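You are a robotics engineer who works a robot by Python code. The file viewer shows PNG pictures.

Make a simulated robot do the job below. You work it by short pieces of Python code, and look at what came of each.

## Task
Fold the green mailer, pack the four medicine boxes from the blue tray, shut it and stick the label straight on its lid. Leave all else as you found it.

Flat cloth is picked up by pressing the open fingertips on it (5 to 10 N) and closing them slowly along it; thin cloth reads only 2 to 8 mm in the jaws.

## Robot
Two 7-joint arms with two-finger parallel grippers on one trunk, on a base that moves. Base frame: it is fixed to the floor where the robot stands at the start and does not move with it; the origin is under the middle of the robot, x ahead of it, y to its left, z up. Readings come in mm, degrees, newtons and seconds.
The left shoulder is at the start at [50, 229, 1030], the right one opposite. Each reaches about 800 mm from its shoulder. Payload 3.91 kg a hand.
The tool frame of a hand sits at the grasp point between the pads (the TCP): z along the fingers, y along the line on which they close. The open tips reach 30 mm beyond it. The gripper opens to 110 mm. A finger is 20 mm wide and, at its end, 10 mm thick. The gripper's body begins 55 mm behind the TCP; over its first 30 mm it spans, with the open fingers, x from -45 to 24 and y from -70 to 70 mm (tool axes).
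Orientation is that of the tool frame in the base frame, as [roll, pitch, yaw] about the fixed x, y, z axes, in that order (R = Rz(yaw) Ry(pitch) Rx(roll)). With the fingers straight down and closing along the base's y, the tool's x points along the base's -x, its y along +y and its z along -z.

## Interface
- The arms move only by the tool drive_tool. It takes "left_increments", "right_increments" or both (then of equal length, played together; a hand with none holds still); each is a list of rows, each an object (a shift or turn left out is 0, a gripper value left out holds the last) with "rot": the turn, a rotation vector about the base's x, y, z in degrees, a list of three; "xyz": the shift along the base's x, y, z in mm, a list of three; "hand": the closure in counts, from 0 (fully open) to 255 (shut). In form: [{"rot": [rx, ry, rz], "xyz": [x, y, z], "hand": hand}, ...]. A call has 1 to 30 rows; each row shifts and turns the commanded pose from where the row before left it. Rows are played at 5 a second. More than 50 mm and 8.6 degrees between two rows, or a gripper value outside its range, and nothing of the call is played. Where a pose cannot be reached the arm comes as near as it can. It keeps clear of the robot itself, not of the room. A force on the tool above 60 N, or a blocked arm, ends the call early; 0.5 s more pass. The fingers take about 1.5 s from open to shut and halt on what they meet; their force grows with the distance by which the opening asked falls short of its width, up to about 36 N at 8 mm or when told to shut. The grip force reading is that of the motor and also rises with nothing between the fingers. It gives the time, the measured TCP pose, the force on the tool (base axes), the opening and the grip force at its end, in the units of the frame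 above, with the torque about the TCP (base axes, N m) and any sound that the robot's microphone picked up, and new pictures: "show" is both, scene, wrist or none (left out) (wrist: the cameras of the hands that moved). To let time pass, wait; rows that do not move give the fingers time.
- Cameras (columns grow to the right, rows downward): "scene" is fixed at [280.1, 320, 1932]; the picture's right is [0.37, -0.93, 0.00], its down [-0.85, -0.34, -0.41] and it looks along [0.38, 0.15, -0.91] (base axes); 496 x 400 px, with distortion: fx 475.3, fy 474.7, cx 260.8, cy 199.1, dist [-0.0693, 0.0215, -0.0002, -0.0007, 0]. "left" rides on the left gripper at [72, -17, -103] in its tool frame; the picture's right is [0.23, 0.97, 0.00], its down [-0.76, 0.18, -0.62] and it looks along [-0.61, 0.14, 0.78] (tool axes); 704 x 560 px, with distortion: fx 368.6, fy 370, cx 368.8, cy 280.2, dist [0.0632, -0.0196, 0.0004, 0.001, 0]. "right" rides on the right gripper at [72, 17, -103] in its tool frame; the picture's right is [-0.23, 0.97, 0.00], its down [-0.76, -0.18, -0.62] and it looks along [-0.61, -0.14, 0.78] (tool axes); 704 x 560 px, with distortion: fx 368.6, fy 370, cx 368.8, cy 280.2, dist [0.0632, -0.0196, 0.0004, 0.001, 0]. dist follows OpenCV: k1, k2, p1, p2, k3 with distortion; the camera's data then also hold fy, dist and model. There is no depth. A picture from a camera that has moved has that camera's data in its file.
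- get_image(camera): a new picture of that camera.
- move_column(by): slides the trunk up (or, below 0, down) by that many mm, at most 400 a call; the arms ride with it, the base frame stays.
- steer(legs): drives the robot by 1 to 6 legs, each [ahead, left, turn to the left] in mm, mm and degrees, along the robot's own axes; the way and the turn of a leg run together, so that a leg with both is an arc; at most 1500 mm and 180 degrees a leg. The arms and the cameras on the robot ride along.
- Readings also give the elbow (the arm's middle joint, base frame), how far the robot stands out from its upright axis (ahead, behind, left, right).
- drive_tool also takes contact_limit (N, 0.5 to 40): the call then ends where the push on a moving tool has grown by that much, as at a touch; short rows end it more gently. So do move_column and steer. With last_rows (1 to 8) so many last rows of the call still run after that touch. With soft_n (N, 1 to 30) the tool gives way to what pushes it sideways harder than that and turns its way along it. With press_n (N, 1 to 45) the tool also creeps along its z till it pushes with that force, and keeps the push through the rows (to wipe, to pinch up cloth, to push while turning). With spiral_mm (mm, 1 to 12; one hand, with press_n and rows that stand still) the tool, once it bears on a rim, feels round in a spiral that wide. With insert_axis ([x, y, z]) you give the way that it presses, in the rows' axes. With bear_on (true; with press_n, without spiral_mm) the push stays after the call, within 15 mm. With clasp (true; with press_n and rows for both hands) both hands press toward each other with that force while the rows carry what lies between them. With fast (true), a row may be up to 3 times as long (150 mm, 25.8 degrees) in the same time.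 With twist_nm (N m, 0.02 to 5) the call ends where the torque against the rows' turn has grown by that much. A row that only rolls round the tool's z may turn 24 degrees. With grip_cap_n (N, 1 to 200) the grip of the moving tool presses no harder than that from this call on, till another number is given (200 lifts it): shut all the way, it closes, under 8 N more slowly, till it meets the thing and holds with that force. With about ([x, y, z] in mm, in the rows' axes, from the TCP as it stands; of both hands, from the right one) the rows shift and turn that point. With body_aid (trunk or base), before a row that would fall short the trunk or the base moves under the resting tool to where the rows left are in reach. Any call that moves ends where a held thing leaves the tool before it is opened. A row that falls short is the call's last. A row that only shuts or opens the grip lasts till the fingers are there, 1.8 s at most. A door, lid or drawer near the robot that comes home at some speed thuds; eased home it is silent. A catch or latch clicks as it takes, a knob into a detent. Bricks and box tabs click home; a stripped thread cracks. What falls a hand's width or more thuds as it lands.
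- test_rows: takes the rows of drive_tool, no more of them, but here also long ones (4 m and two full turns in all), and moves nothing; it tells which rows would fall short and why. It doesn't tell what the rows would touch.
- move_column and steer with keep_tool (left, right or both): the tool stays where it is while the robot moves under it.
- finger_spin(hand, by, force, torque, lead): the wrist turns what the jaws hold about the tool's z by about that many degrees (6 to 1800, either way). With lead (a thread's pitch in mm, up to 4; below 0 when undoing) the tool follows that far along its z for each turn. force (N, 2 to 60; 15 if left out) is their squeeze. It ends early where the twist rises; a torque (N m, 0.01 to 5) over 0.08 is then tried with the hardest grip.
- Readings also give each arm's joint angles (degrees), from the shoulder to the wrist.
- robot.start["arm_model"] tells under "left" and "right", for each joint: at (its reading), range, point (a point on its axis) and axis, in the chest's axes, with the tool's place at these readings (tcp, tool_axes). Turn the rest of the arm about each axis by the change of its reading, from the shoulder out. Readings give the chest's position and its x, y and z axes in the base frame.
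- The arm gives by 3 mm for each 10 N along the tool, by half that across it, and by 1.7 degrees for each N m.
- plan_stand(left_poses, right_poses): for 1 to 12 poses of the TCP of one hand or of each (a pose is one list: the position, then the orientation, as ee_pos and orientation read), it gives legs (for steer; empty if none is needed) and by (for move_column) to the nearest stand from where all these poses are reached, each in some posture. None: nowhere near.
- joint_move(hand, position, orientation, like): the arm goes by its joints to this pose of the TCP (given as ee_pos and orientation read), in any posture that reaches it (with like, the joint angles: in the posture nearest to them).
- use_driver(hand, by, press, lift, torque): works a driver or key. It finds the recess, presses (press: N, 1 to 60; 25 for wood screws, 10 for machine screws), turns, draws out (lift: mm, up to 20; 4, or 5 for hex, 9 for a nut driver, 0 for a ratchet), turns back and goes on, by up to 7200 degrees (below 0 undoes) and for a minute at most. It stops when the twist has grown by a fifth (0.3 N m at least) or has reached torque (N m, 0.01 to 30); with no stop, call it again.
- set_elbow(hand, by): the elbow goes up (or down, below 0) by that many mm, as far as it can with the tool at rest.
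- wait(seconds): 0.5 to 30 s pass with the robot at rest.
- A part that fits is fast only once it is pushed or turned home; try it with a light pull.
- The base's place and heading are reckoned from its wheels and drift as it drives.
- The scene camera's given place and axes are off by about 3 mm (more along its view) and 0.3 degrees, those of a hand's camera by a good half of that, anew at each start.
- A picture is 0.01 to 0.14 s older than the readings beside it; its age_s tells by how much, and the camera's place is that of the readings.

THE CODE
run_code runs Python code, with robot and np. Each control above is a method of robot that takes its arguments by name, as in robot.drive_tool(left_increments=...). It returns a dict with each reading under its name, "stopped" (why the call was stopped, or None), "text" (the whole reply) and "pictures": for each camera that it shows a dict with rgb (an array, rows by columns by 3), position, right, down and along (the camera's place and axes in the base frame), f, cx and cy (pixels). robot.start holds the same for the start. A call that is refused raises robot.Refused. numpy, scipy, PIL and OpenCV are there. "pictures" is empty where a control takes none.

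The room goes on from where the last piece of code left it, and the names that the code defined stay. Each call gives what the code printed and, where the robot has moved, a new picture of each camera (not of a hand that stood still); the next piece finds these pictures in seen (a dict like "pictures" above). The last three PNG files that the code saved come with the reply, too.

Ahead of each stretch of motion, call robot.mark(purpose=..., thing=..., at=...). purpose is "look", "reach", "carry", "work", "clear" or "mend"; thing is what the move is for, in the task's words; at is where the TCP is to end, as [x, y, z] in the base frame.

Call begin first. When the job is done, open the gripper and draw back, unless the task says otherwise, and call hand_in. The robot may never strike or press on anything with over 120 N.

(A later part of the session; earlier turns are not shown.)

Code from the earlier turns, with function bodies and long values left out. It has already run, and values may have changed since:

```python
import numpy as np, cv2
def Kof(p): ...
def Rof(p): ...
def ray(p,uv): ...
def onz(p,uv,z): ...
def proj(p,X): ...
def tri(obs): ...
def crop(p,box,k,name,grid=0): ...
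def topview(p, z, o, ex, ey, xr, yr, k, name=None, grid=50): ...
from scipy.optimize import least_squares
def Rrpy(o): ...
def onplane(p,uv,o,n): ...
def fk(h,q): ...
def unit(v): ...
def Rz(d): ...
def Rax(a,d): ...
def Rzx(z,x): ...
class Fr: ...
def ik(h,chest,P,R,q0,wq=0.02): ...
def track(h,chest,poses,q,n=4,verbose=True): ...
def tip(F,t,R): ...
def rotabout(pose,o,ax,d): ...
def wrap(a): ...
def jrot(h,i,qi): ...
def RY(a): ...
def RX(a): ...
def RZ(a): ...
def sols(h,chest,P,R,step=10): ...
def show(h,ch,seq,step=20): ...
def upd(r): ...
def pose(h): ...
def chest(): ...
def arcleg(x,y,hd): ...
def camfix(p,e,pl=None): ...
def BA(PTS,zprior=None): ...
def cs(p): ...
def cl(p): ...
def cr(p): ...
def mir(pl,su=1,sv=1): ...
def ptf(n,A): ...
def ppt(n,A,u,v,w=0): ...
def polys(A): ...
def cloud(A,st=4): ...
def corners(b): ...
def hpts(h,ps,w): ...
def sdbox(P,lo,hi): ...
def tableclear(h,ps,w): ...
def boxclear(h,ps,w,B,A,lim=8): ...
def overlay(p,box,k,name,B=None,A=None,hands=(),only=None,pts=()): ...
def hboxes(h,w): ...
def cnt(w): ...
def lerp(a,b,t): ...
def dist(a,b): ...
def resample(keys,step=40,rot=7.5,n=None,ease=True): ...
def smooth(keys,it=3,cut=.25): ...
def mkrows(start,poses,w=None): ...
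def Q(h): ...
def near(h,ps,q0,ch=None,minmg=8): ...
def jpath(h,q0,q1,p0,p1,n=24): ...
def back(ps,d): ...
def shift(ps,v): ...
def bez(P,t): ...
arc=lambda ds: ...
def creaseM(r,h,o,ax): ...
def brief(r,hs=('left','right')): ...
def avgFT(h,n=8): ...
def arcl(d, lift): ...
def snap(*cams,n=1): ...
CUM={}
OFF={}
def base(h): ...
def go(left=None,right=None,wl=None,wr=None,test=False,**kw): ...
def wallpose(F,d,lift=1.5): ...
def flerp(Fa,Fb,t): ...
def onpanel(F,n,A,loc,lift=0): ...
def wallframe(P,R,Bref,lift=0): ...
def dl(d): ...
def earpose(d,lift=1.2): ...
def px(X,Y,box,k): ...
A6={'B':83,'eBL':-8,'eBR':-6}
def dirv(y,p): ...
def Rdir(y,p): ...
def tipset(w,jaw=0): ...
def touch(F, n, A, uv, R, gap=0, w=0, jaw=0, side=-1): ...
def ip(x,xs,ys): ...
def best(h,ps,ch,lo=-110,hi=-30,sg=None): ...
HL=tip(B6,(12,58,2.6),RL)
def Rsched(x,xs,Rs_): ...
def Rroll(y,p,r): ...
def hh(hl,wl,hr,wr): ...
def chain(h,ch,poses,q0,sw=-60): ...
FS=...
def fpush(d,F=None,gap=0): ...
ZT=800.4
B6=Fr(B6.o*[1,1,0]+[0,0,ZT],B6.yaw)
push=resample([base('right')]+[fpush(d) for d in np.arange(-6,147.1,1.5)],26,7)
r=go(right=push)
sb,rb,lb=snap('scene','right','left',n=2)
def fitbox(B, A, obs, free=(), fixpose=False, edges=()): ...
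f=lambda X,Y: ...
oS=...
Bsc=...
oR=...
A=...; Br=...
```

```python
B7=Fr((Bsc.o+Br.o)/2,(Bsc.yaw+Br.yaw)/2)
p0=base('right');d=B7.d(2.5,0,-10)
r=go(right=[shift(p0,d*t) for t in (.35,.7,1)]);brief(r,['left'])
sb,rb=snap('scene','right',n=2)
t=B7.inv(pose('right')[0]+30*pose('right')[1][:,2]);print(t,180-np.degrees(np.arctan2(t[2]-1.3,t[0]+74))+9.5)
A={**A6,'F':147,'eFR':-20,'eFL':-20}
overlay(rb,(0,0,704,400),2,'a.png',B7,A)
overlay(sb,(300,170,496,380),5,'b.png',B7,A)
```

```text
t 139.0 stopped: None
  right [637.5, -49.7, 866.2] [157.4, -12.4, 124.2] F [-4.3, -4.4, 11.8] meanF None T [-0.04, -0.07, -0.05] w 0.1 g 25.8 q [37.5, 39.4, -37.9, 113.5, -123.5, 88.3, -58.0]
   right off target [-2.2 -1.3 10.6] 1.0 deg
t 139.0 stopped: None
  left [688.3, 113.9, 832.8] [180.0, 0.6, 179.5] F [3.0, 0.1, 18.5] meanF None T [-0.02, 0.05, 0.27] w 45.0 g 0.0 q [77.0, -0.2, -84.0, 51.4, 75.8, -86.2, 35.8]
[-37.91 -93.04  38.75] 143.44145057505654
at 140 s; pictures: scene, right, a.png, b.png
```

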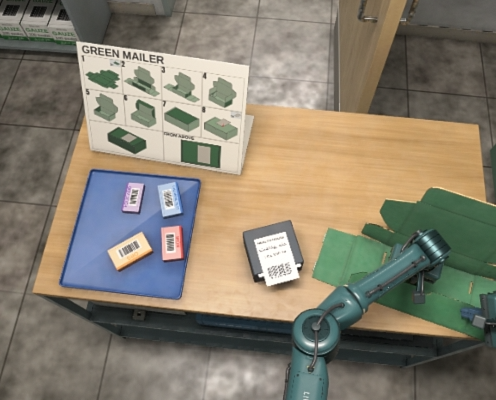

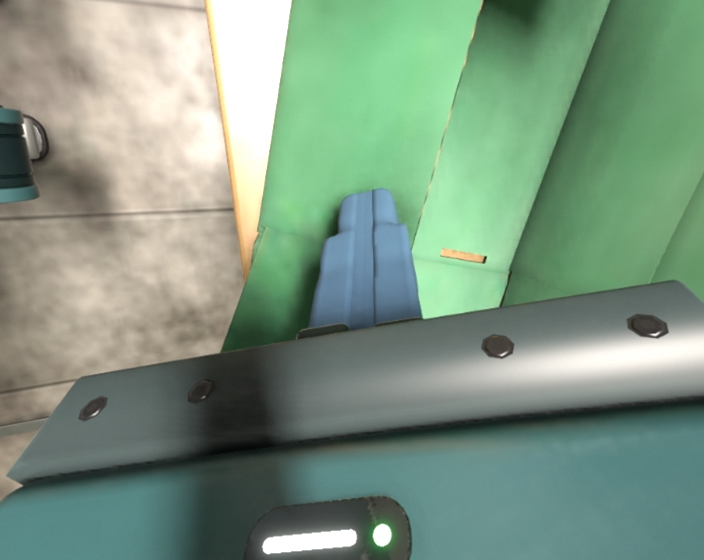

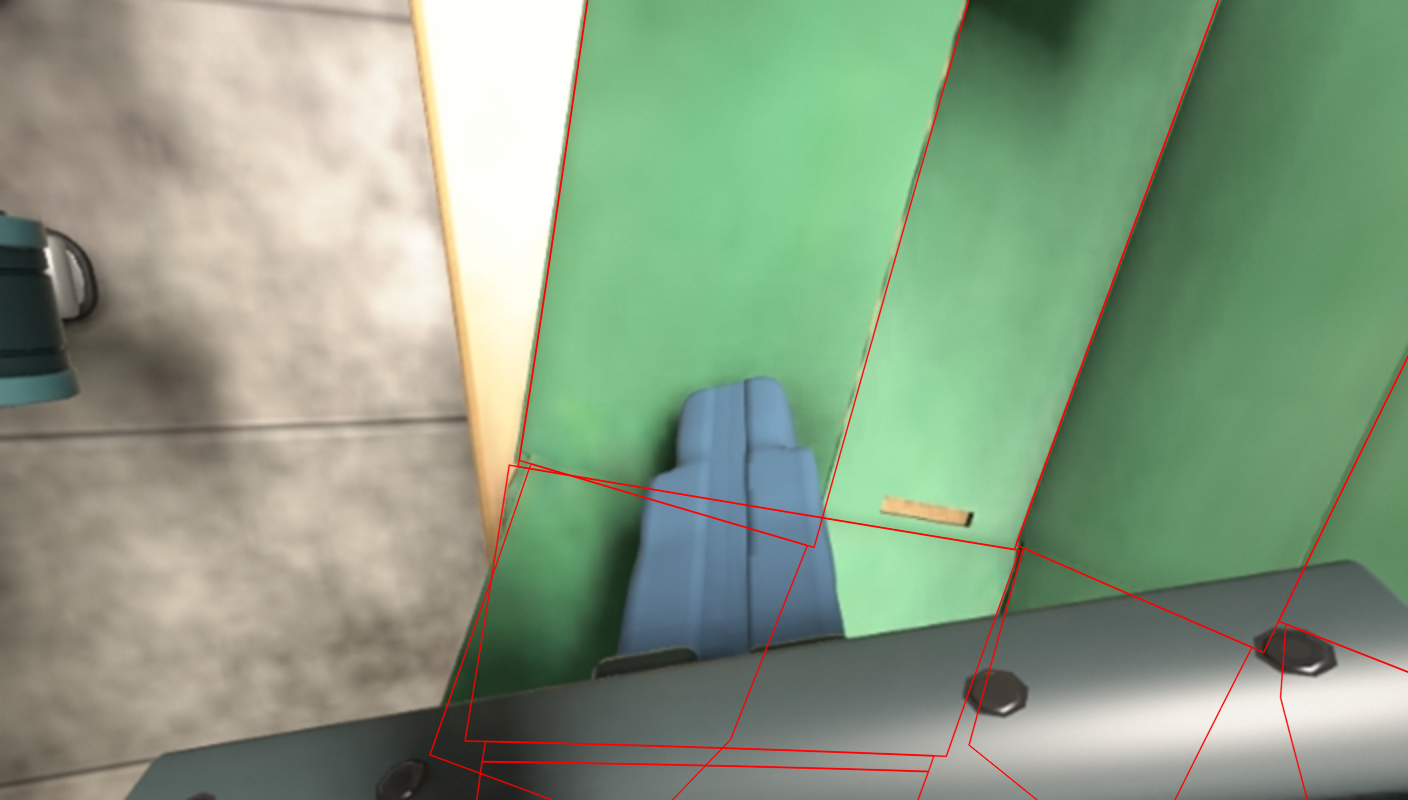

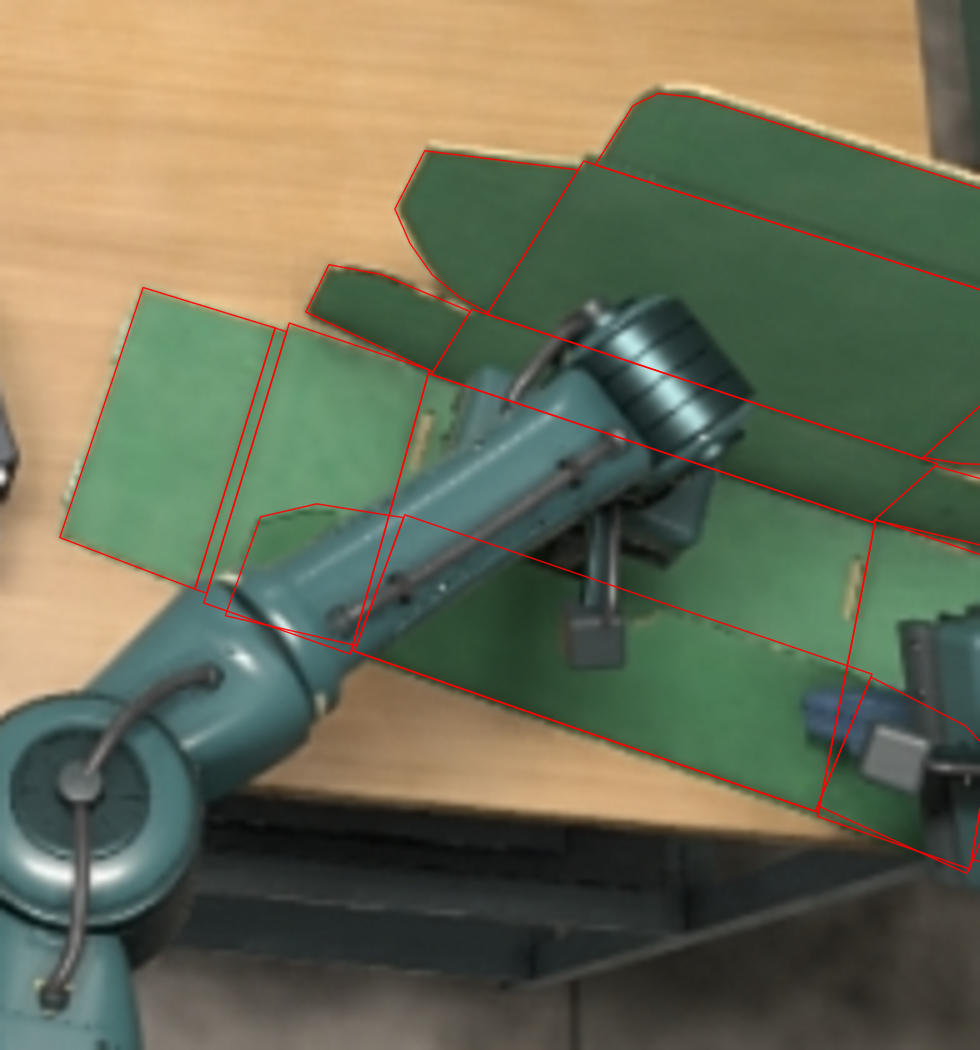

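```python
CUM['right']=shift(p0,d);OFF['right']=[(np.zeros(3),np.zeros(3))]
p1=base('right');d2=B7.d(2,0,-5)
r=go(right=[shift(p1,d2*.5),shift(p1,d2)])
t=B7.inv(pose('right')[0]+30*pose('right')[1][:,2]);print(t,180-np.degrees(np.arctan2(t[2]-1.3,t[0]+74))+9.5)
CUM['right']=shift(p1,d2);OFF['right']=[(np.zeros(3),np.zeros(3))]
# way back: wall follows to its rest, hand turns toward the pose for the ear
RE0=Rzx((0.30,0.10,-1),(-0.8,0.6,0));print(dist((np.zeros(3),RE0),(np.zeros(3),FS[1][-1])))
def fback(dg): 
    R=Rsched(dg,[80,140],[RE0,FS[1][-1]]);return touch(B7,'F',{'F':dg},(-127,-95),R)
ks=[base('right')]+[fback(x) for x in np.arange(140,69,-5)]
bk=resample(ks,25,7)
for x,dg in zip(ks[1::3],np.arange(140,69,-15)): print(dg,boxclear('right',x,0,B7,{**A6,'F':max(dg,81),'eFR':-15},5),hh(pose('left'),45,x,0))
robot.mark(purpose='clear',thing='green mailer (front wall)',at=bk[-1][0].round().tolist())
if go(right=bk,test=True): r=go(right=bk)
sb,rb=snap('scene','right',n=2)
A={**A6,'F':81,'eFR':-12,'eFL':-12}
overlay(rb,(0,0,704,400),2,'a.png',B7,A)
overlay(sb,(300,170,496,380),5,'b.png',B7,A)
```

```text
t 140.3 stopped: None
  right [640.4, -50.0, 861.4] [157.2, -12.4, 124.2] F [-4.6, -4.6, 14.9] meanF None T [-0.06, -0.11, -0.04] w 0.1 g 26.5 q [37.2, 39.4, -38.1, 113.0, -123.9, 87.4, -58.5]
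   right off target [-1.3 -1.7 10.8] 1.2 deg
[-34.93 -93.36  33.99] 149.5809865133895
(np.float64(0.0), np.float64(26.49113576769912))
140 ['f+/F 1', 'f-/F 3'] 74
125 ['f+/F 1', 'f-/F 4'] 70
110 ['f+/F 0'] 74
95 ['f+/F 1'] 77
80 ['f+/F 2'] 72
6 rows; every row is in reach
t 143.3 stopped: None
  right [567.4, -42.9, 872.8] [165.0, 9.6, 141.7] F [0.1, 0.0, 0.1] meanF None T [0.05, 0.0, -0.04] w 0.1 g 26.4 q [50.9, 39.0, -59.7, 126.8, -129.8, 103.0, -56.8]
   right off target [ 0.2  1.7 -0.5] 0.2 deg
at 143 s; pictures: scene, right, a.png, b.png
```

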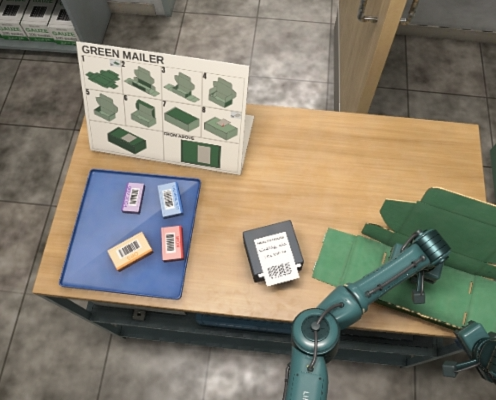

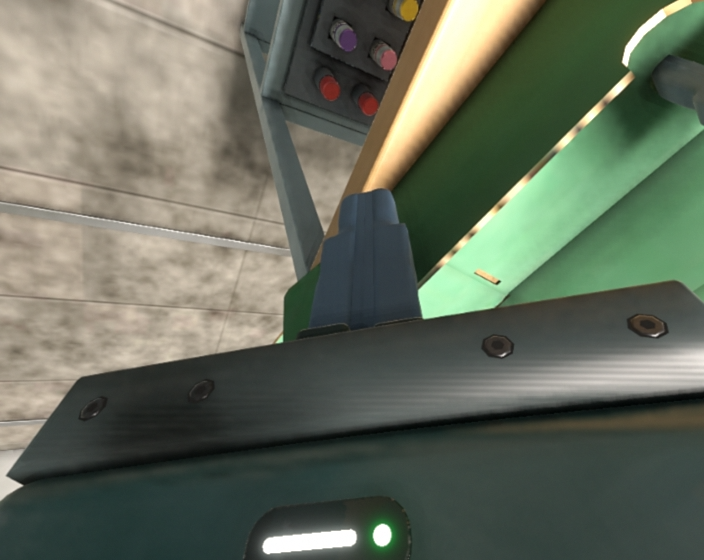

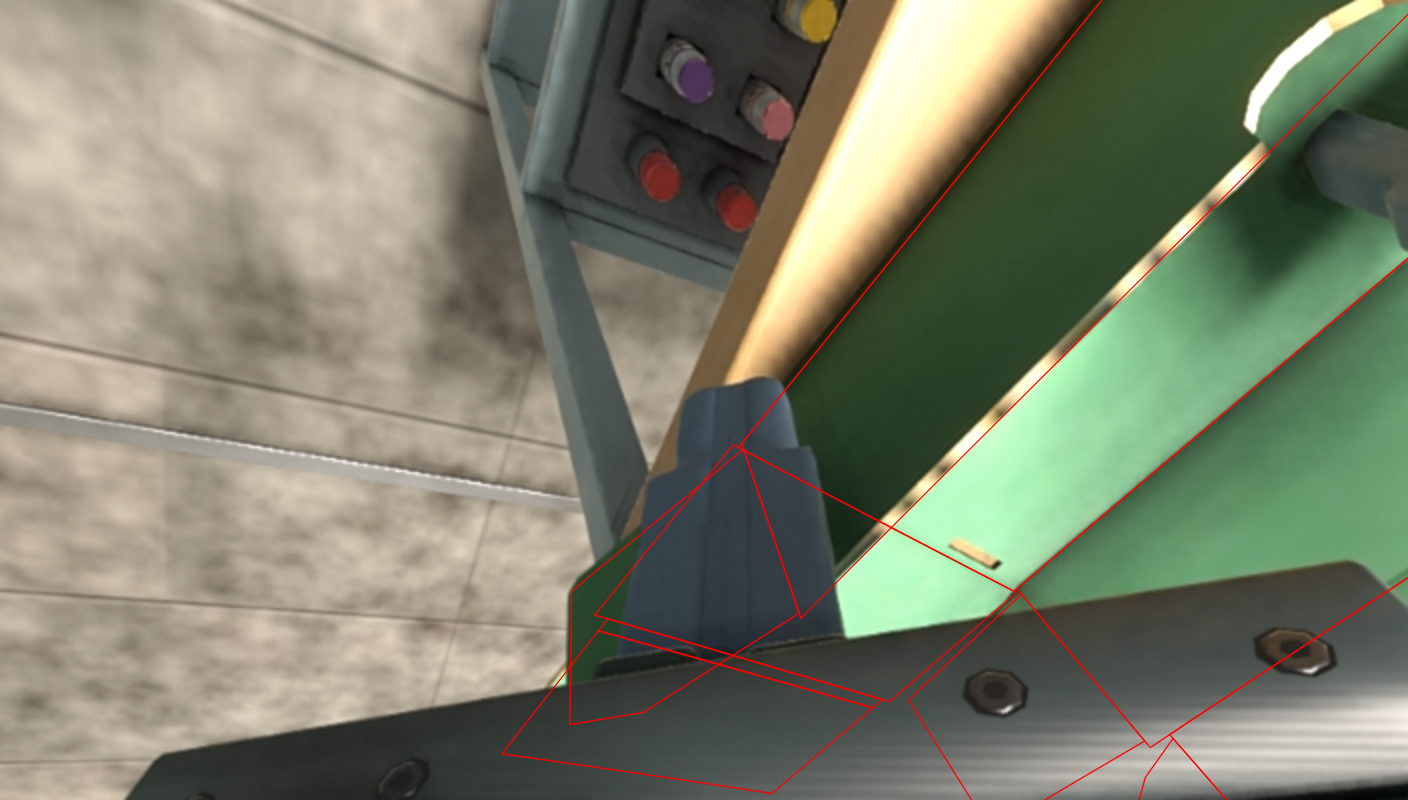

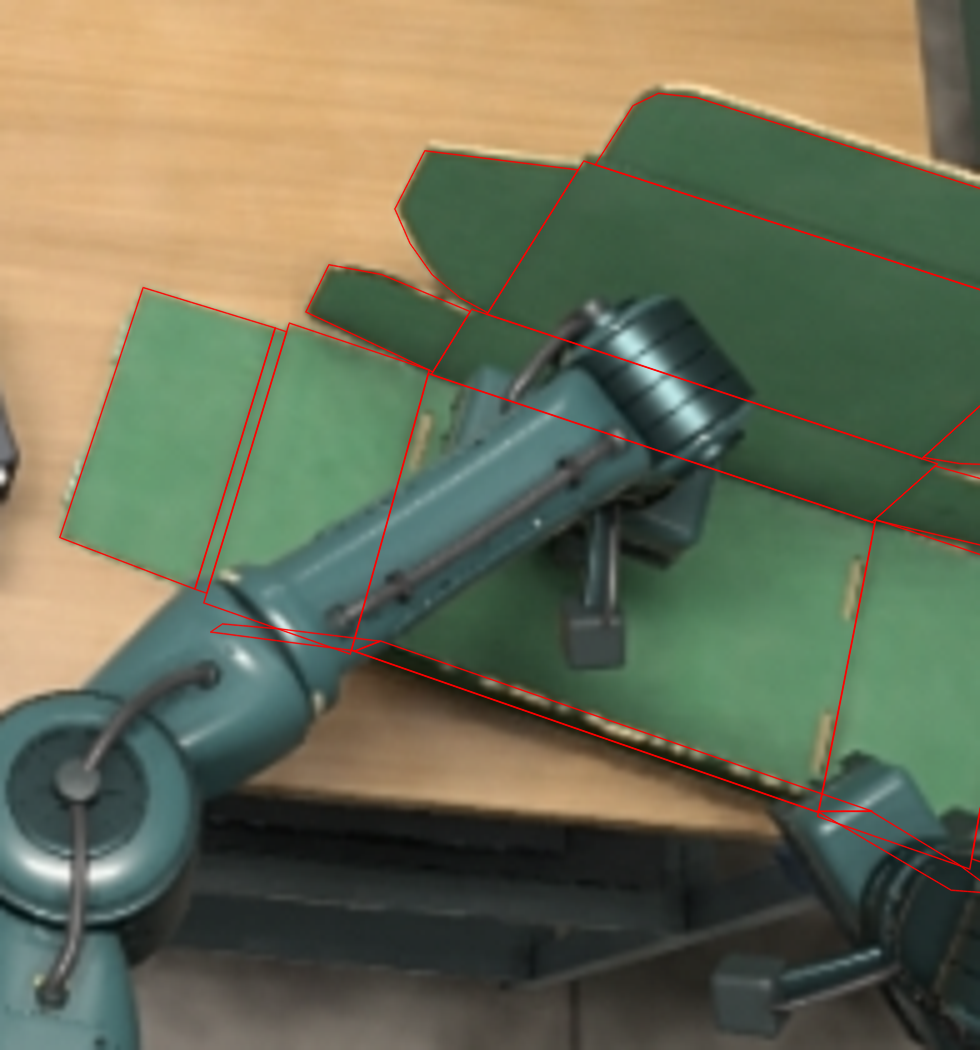

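```python
A7={'B':82.5,'F':80,'eBL':-8,'eBR':-6,'eFL':-12,'eFR':-12}
ES=([-25,30,90,158],[Rzx((.38,.08,-1),(-.85,.5,0)),Rzx((.32,.2,-1),(-.95,.3,0)),Rzx((.15,.3,-1),(-1,0,0)),Rzx((0,.3,-1),(-1,-.2,0))])
def efr(ph,gap=0): return touch(B7,'eFR',{'F':ip(ph,[-20,40,100,158],[80,83,80,76]),'eFR':ph},(-91,-163),Rsched(ph,*ES),gap)
for ph in (-22,-12,20,50,90,120,157):
    ps=efr(ph);print(ph,B7.inv(ps[0]+30*ps[1][:,2]).round(0),hh(pose('left'),45,ps,0),boxclear('right',ps,0,B7,{**A7,'F':ip(ph,[-20,40,100,158],[80,83,80,76]),'eFR':max(ph,-12)},7),best('right',ps,chest(),sg=1))
app=smooth([base('right'),shift(efr(-24),B7.d(-4,10,8)),efr(-22),efr(-12)],2)
for x in resample(app,15): print(boxclear('right',x,0,B7,A7,5),round(tableclear('right',x,0)),end=' ')
sw=resample(app+[efr(p) for p in np.arange(-9,157.1,2)],24,7)
go(right=sw,test=True)
```

```text
-22 [-106. -155.   11.] 135 [] (array([ 103.,   50., -127.,  132., -125.,   64.,  -42.]), 12)
-12 [ -99. -159.   13.] 139 ['f+/eFR 1', 'f-/eFR 4', 'F+/eFR 2', 'F-/eFR 6'] (array([ 104.,   52., -127.,  132., -124.,   62.,  -47.]), 12)
20 [ -72. -164.   17.] 145 ['f+/eFR 1', 'f-/eFR 7', 'F+/eFR 2'] (array([ 106.,   56., -127.,  126., -118.,   55.,  -65.]), 18)
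50 [ -46. -155.   21.] 130 ['f+/eFR 1', 'F+/eFR 2'] (array([  92.,   59., -108.,  119., -110.,   59.,  -87.]), 25)
90 [ -27. -122.   25.] 96 ['f+/eFR 0', 'F+/eFR 3'] (array([  92.,   52., -106.,  108.,  -96.,   57., -108.]), 36)
120 [-28. -98.  26.] 70 ['f+/eFR 1', 'F+/eFR 3'] (array([  91.,   48., -106.,  104.,  -91.,   58., -114.]), 40)
157 [-47. -71.  24.] 45 ['f+/eFR 0', 'f-/eFR 4', 'F+/eFR 5'] (array([  91.,   43., -105.,  102.,  -87.,   60., -119.]), 42)
[] 44 [] 40 [] 36 [] 32 [] 29 [] 23 ['f+/eFR 1', 'f-/eFR 3', 'F+/eFR 2'] 21 12 rows; every row is in reach
at 143 s; pictures: scene
```

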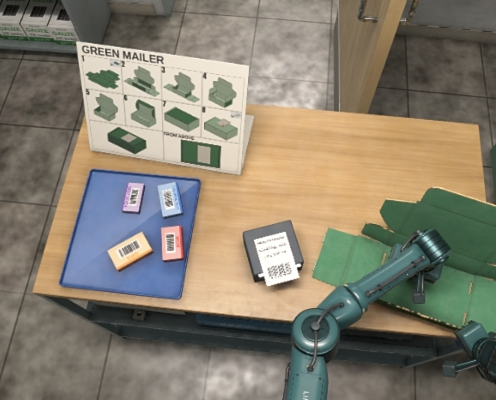

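```python
sw=resample(app+[efr(p) for p in np.arange(-9,157.1,2)],20,7)
robot.mark(purpose='work',thing='green mailer (fold the front right ear in)',at=sw[-1][0].round().tolist())
r=go(right=sw);brief(r,['left'])
sb,rb,lb=snap('scene','right','left',n=2)
A={**A7,'F':76,'eFR':157}
overlay(rb,(0,0,704,400),2,'a.png',B7,A)
overlay(sb,(300,170,496,380),5,'b.png',B7,A)
```

```text
t 146.3 stopped: None
  right [632.4, -24.9, 854.3] [164.0, 3.2, -168.7] F [1.1, -0.6, -0.1] meanF None T [-0.02, -0.03, 0.02] w 0.1 g 26.1 q [58.0, 40.3, -62.1, 103.0, -106.5, 85.2, -121.8]
   right off target [-1.4 -0.2  1.4] 0.5 deg
t 146.3 stopped: None
  left [688.3, 113.9, 832.8] [180.0, 0.5, 179.4] F [2.6, -1.2, 19.4] meanF None T [-0.03, 0.05, 0.22] w 45.0 g 0.0 q [77.0, -0.2, -83.9, 51.5, 75.9, -86.4, 35.7]
at 146 s; pictures: scene, right, a.png, b.png
```

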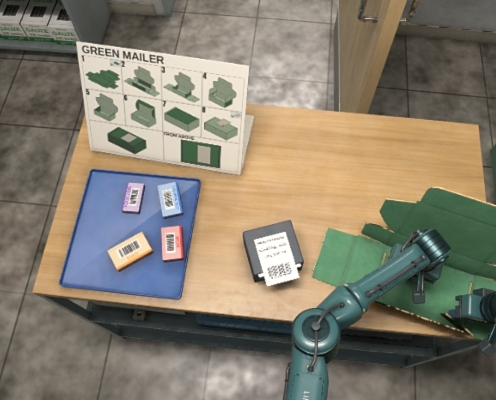

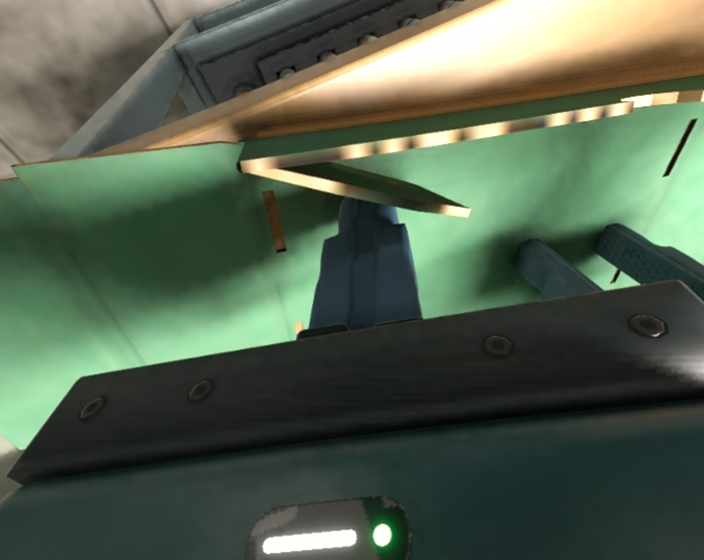

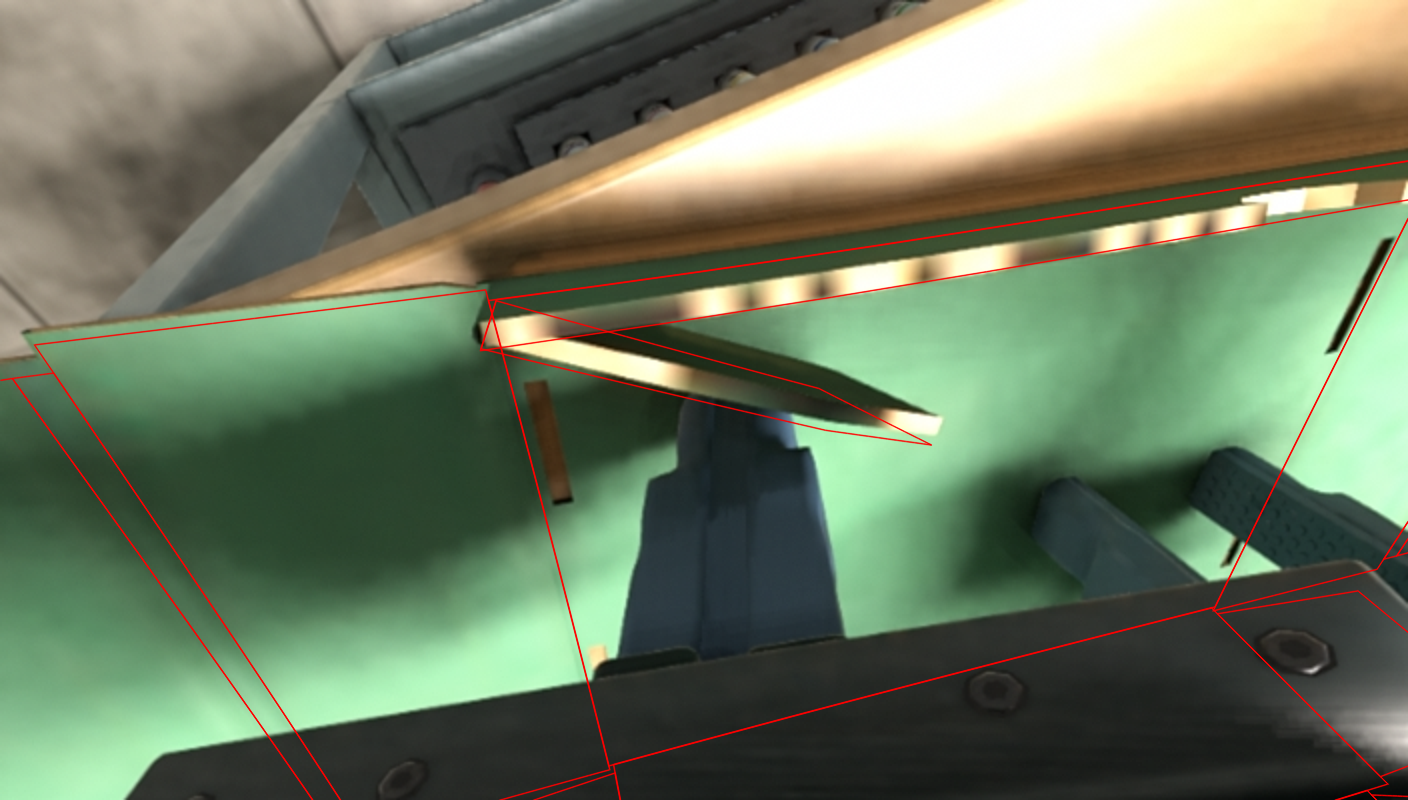

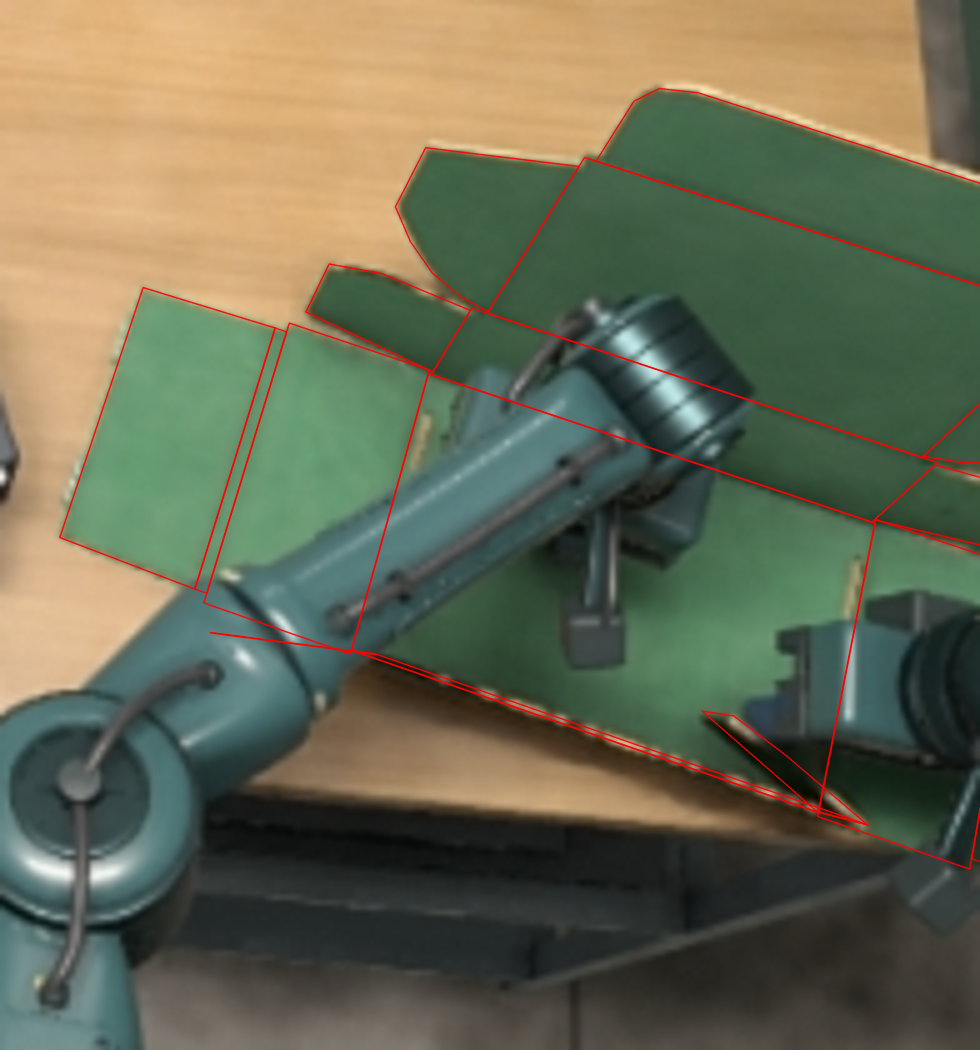

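```python
B7=Fr(B7.p(-1,0,0),B7.yaw);A7['eFR']=86
BS=([-20,30,60,90,125,158],[Rroll(-6,36,-48),Rroll(-3,38,-55),Rroll(0,46,-66),Rroll(4,56,-78),Rroll(14,63,-80),Rroll(28,66,-72)])
def bw(ph): return ip(ph,[-20,40,100,158],[82.5,85,82,79])
def ebr(ph,gap=0): return touch(B7,'eBR',{'B':bw(ph),'eBR':ph},(91,-163),Rsched(ph,*BS),gap)
for ph in (-16,-6,20,40,60,90,120,140,157):
    ps=ebr(ph);print(ph,B7.inv(ps[0]+30*ps[1][:,2]).round(0),hh(pose('left'),45,ps,0),round(tableclear('right',ps,0)),boxclear('right',ps,0,B7,{**A7,'B':bw(ph),'eBR':max(ph,-6)},9),best('right',ps,chest(),sg=1))
out=[base('right')]+[efr(p) for p in (140,120,100,80)]
app=smooth([out[-1],tip(B7,(5,-175,25),Rroll(0,58,-75)),tip(B7,(66,-212,24),Rroll(-4,42,-55)),tip(B7,(104,-200,20),BS[1][0]),ebr(-16)],2)
way=resample(out+app[1:],26,7)
for x in way: print(B7.inv(x[0]+30*x[1][:,2]).round(0),boxclear('right',x,0,B7,{**A7,'eFR':86},8))
sw=resample([ebr(p) for p in np.arange(-16,157.1,1.73)],20,7)
go(right=way+sw,test=True)
```

```text
-16 [ 105. -155.   14.] 176 9 ['f-/eBR 8', 'F-/eBR 4'] (array([  56.,   36.,  -47.,   45.,  -70.,   81., -138.]), 34)
-6 [  96. -160.   15.] 176 12 ['f+/eBR 5', 'f-/eBR -0', 'F+/eBR 3', 'F-/eBR 0'] (array([  54.,   38.,  -45.,   50.,  -70.,   80., -136.]), 35)
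20 [  70. -163.   18.] 170 12 ['f+/eBR 3', 'f-/eBR 1', 'F+/eBR 9', 'F-/eBR 8', 'f-/oR 5'] (array([  46.,   43.,  -40.,   64.,  -73.,   77., -132.]), 38)
40 [  52. -157.   19.] 161 9 ['f+/eBR 1', 'f-/eBR 1', 'f-/oR 8'] (array([  49.,   50.,  -50.,   74.,  -69.,   69., -131.]), 41)
60 [  38. -147.   21.] 150 12 ['f+/eBR 1', 'f-/eBR 4'] (array([  48.,   51.,  -50.,   82.,  -77.,   67., -128.]), 44)
90 [  26. -121.   23.] 120 17 ['f+/eBR -0', 'f-/eBR 6'] (array([  63.,   52.,  -70.,   90.,  -84.,   62., -121.]), 51)
120 [ 29. -94.  24.] 81 19 ['f+/eBR -0', 'f-/eBR 7', 'F+/eBR 8'] (array([  77.,   49.,  -89.,   92.,  -87.,   56., -104.]), 52)
140 [ 37. -80.  24.] 61 18 ['f+/eBR -0', 'f-/eBR 7', 'F+/eBR 8'] (array([ 79.,  45., -90.,  92., -94.,  57., -87.]), 52)
157 [ 48. -70.  22.] 28 17 ['f+/eBR -0', 'f-/eBR 6', 'F+/eBR 7'] (array([ 79.,  42., -91.,  90., -98.,  58., -73.]), 54)
[-38. -80.  25.] ['F-/eFR 3']
[ -28. -102.   26.] ['f+/eFR 5', 'f-/eFR -3', 'F+/eFR -2', 'F-/eFR -5']
[ -28. -125.   25.] ['f+/eFR -1', 'F+/eFR 2']
[ -22. -140.   24.] []
[ -13. -152.   24.] []
[  -2. -165.   24.] []
[  11. -176.   24.] []
[  26. -187.   24.] []
[  43. -198.   24.] []
[  62. -205.   24.] []
[  84. -206.   22.] []
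[ 102. -191.   19.] []
[ 104. -167.   15.] ['f-/eBR 7']
[ 105. -155.   14.] ['f-/eBR 8', 'F-/eBR 4']
26 rows; every row is in reach
at 146 s; pictures: scene
```

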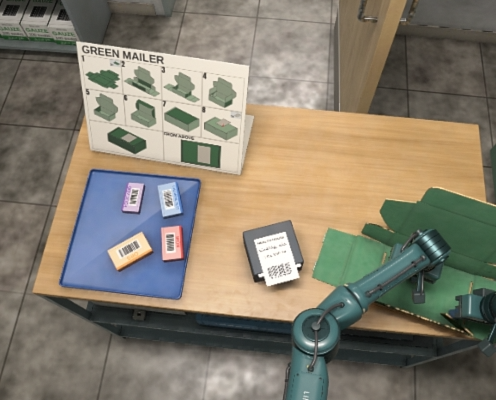

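```python
def ebr(ph,gap=0): return touch(B7,'eBR',{'B':bw(ph),'eBR':ph},(ip(ph,[-20,60,120],[96,94,92]),-163),Rsched(ph,*BS),gap)
app=smooth([out[-1],tip(B7,(5,-175,26),Rroll(0,58,-75)),tip(B7,(66,-212,26),Rroll(-4,42,-55)),tip(B7,(106,-200,23),BS[1][0]),ebr(-16)],2)
way=resample(out+app[1:],28,7.5)
robot.mark(purpose='reach',thing='green mailer (back right ear)',at=way[-1][0].round().tolist())
r=go(right=way)
sb,rb,lb=snap('scene','right','left',n=2)
overlay(rb,(0,0,704,400),2,'a.png',B7,A7)
overlay(sb,(380,230,496,360),9,'b.png',B7,A7)
```

```text
t 149.4 stopped: None
  right [789.4, -122.2, 836.1] [134.1, -32.4, 159.8] F [-0.8, 0.3, 0.3] meanF None T [0.01, -0.01, 0.03] w 0.1 g 26.4 q [56.6, 36.1, -46.0, 44.5, -69.9, 81.9, -137.7]
   right off target [-0.7 -0.6 -0.4] 0.3 deg
at 149 s; pictures: scene, right, a.png, b.png
```

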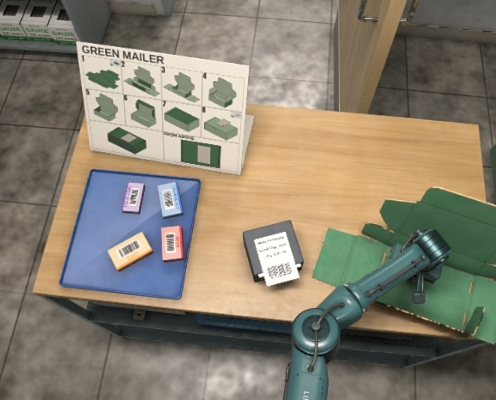

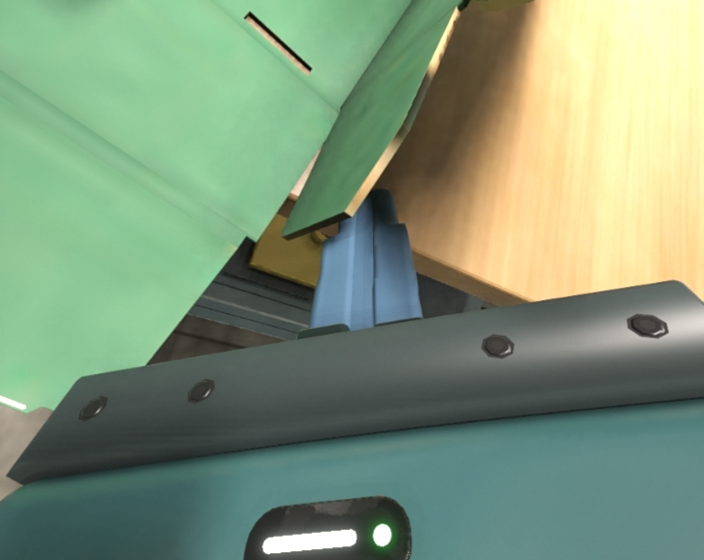

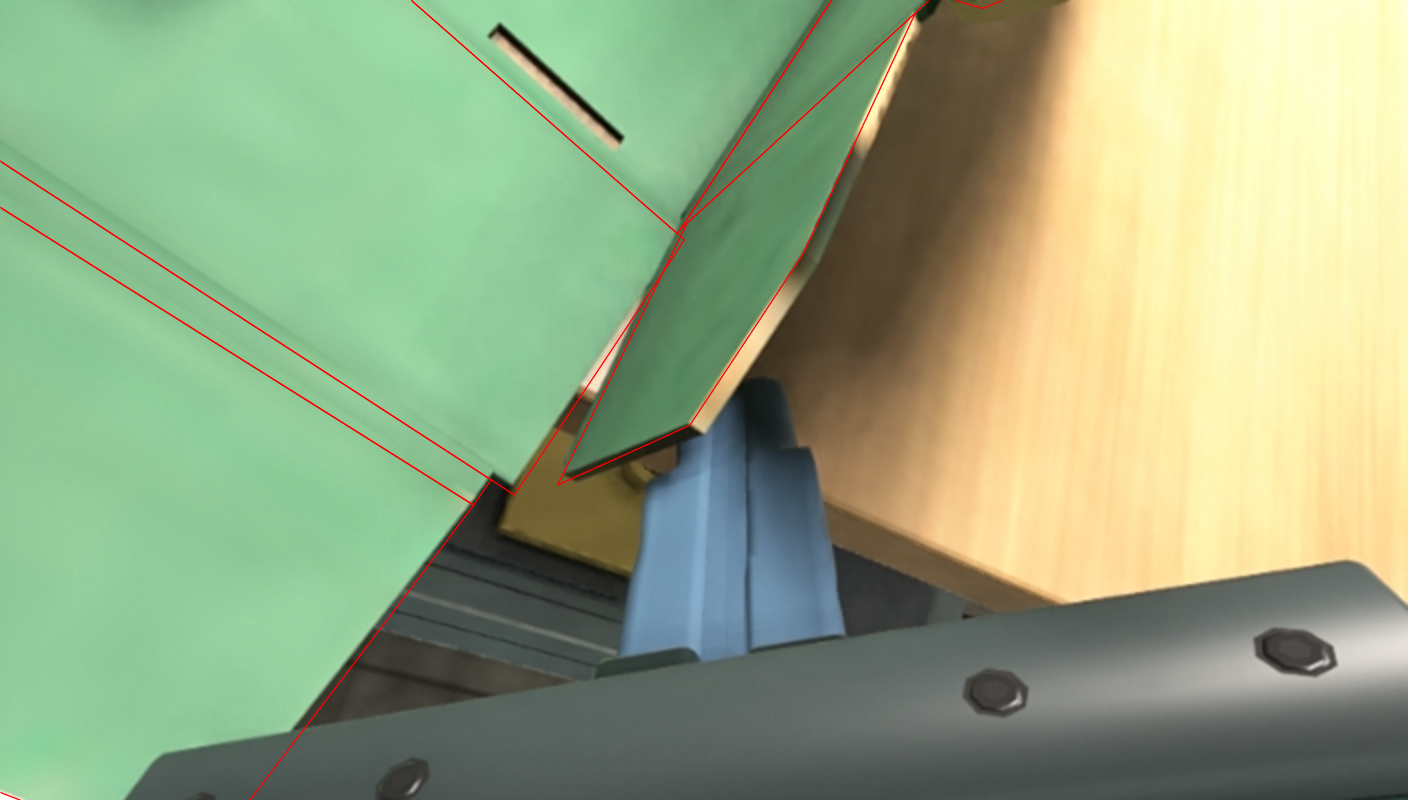

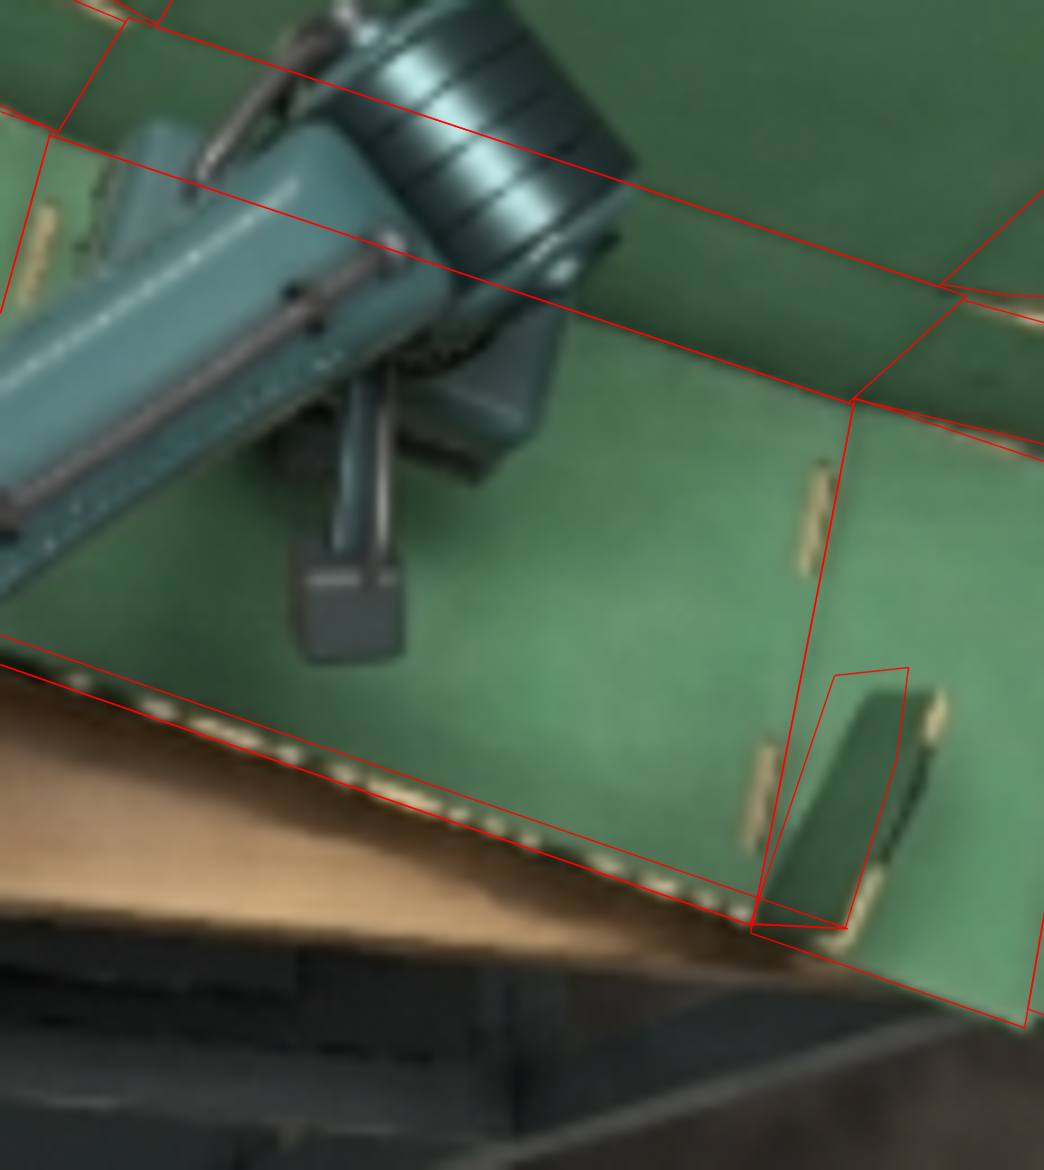

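```python
f=lambda X,Y:px(X,Y,(380,230),9)
oS=[(sb,'base',39,-109,f(815,518)),(sb,'base',-39,-109,f(761,797)),(sb,'base',39,109,f(37,256)),(sb,'eFR',-128,-181.5,f(938,695)),(sb,'F',-145.5,-112.5,f(838,945))]
Bsc,A=fitbox(B7,A7,oS,['F','eFR'],edges=[(sb,'F',(-145.5,-112),(-145.5,0),f(400,799)),(sb,'F',(-145.5,-112),(-145.5,0),f(160,708))])
```

```text
shift [-0.41 -0.27] yaw -0.19 {'F': 76.5, 'eFR': 80.1} res [-0.2  0.2 -0.3 -0.3 -0.  -0.1 -0.   0.   0.4  0.4 -0.5  0.2]
at 149 s; pictures: none, as the robot has not moved
```

```python
A7.update(F=76.5,eFR=80)
def bw(ph): return ip(ph,[-20,40,100,163],[82.5,85,84,81])
BS=([-20,30,60,90,125,163],[Rroll(-6,36,-48),Rroll(-3,38,-55),Rroll(0,46,-66),Rroll(4,56,-78),Rroll(14,62,-82),Rroll(24,64,-82)])
for ph in (20,40,60,90,120,140,163):
    ps=ebr(ph);print(ph,B7.inv(ps[0]+30*ps[1][:,2]).round(0),hh(pose('left'),45,ps,0),round(tableclear('right',ps,0)),boxclear('right',ps,0,B7,{**A7,'B':bw(ph),'eBR':max(ph,-6)},9))
sw=resample([base('right')]+[ebr(p) for p in np.linspace(-12,163,90)],19,7)
if go(right=sw,test=True):
    robot.mark(purpose='work',thing='green mailer (fold the back right ear in)',at=sw[-1][0].round().tolist())
    r=go(right=sw);brief(r,['left'])
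    sb,rb,lb=snap('scene','right','left',n=2)
    A={**A7,'B':81,'eBR':163}
    overlay(rb,(0,0,704,400),2,'a.png',B7,A)
    overlay(sb,(300,170,496,380),5,'b.png',B7,A)
```

```text
20 [  71. -163.   22.] 169 15 ['f+/eBR 3', 'f-/eBR 1', 'F+/eBR 9', 'F-/eBR 8']
40 [  52. -157.   23.] 160 12 ['f+/eBR 1', 'f-/eBR 2']
60 [  38. -147.   24.] 149 14 ['f+/eBR 1', 'f-/eBR 4']
90 [  26. -121.   24.] 120 17 ['f+/eBR -1', 'f-/eBR 6']
120 [ 28. -95.  24.] 83 18 ['f+/eBR -1', 'f-/eBR 7', 'F+/eBR 8']
140 [ 36. -80.  23.] 64 18 ['f+/eBR 0', 'f-/eBR 7', 'F+/eBR 8']
163 [ 51. -67.  22.] 47 17 ['bump/lid 4', 'f+/eBR -0', 'f-/eBR 6', 'F+/eBR 7', 'bump/dR 4']
11 rows; every row is in reach
t 152.0 stopped: None
  right [726.2, -23.0, 846.6] [154.4, -3.6, 150.1] F [0.1, 0.8, 0.7] meanF None T [0.01, 0.0, 0.02] w 0.1 g 26.3 q [58.2, 38.2, -59.8, 88.4, -110.1, 72.3, -92.7]
   right off target [ 0.5 -0.3 -2.5] 0.2 deg
t 152.0 stopped: None
  left [688.3, 113.9, 832.8] [-180.0, 0.3, 179.2] F [1.8, -1.3, 19.8] meanF None T [-0.05, 0.03, 0.2] w 45.2 g 0.0 q [77.0, -0.2, -83.9, 51.5, 75.9, -86.4, 35.6]
at 152 s; pictures: scene, right, a.png, b.png
```

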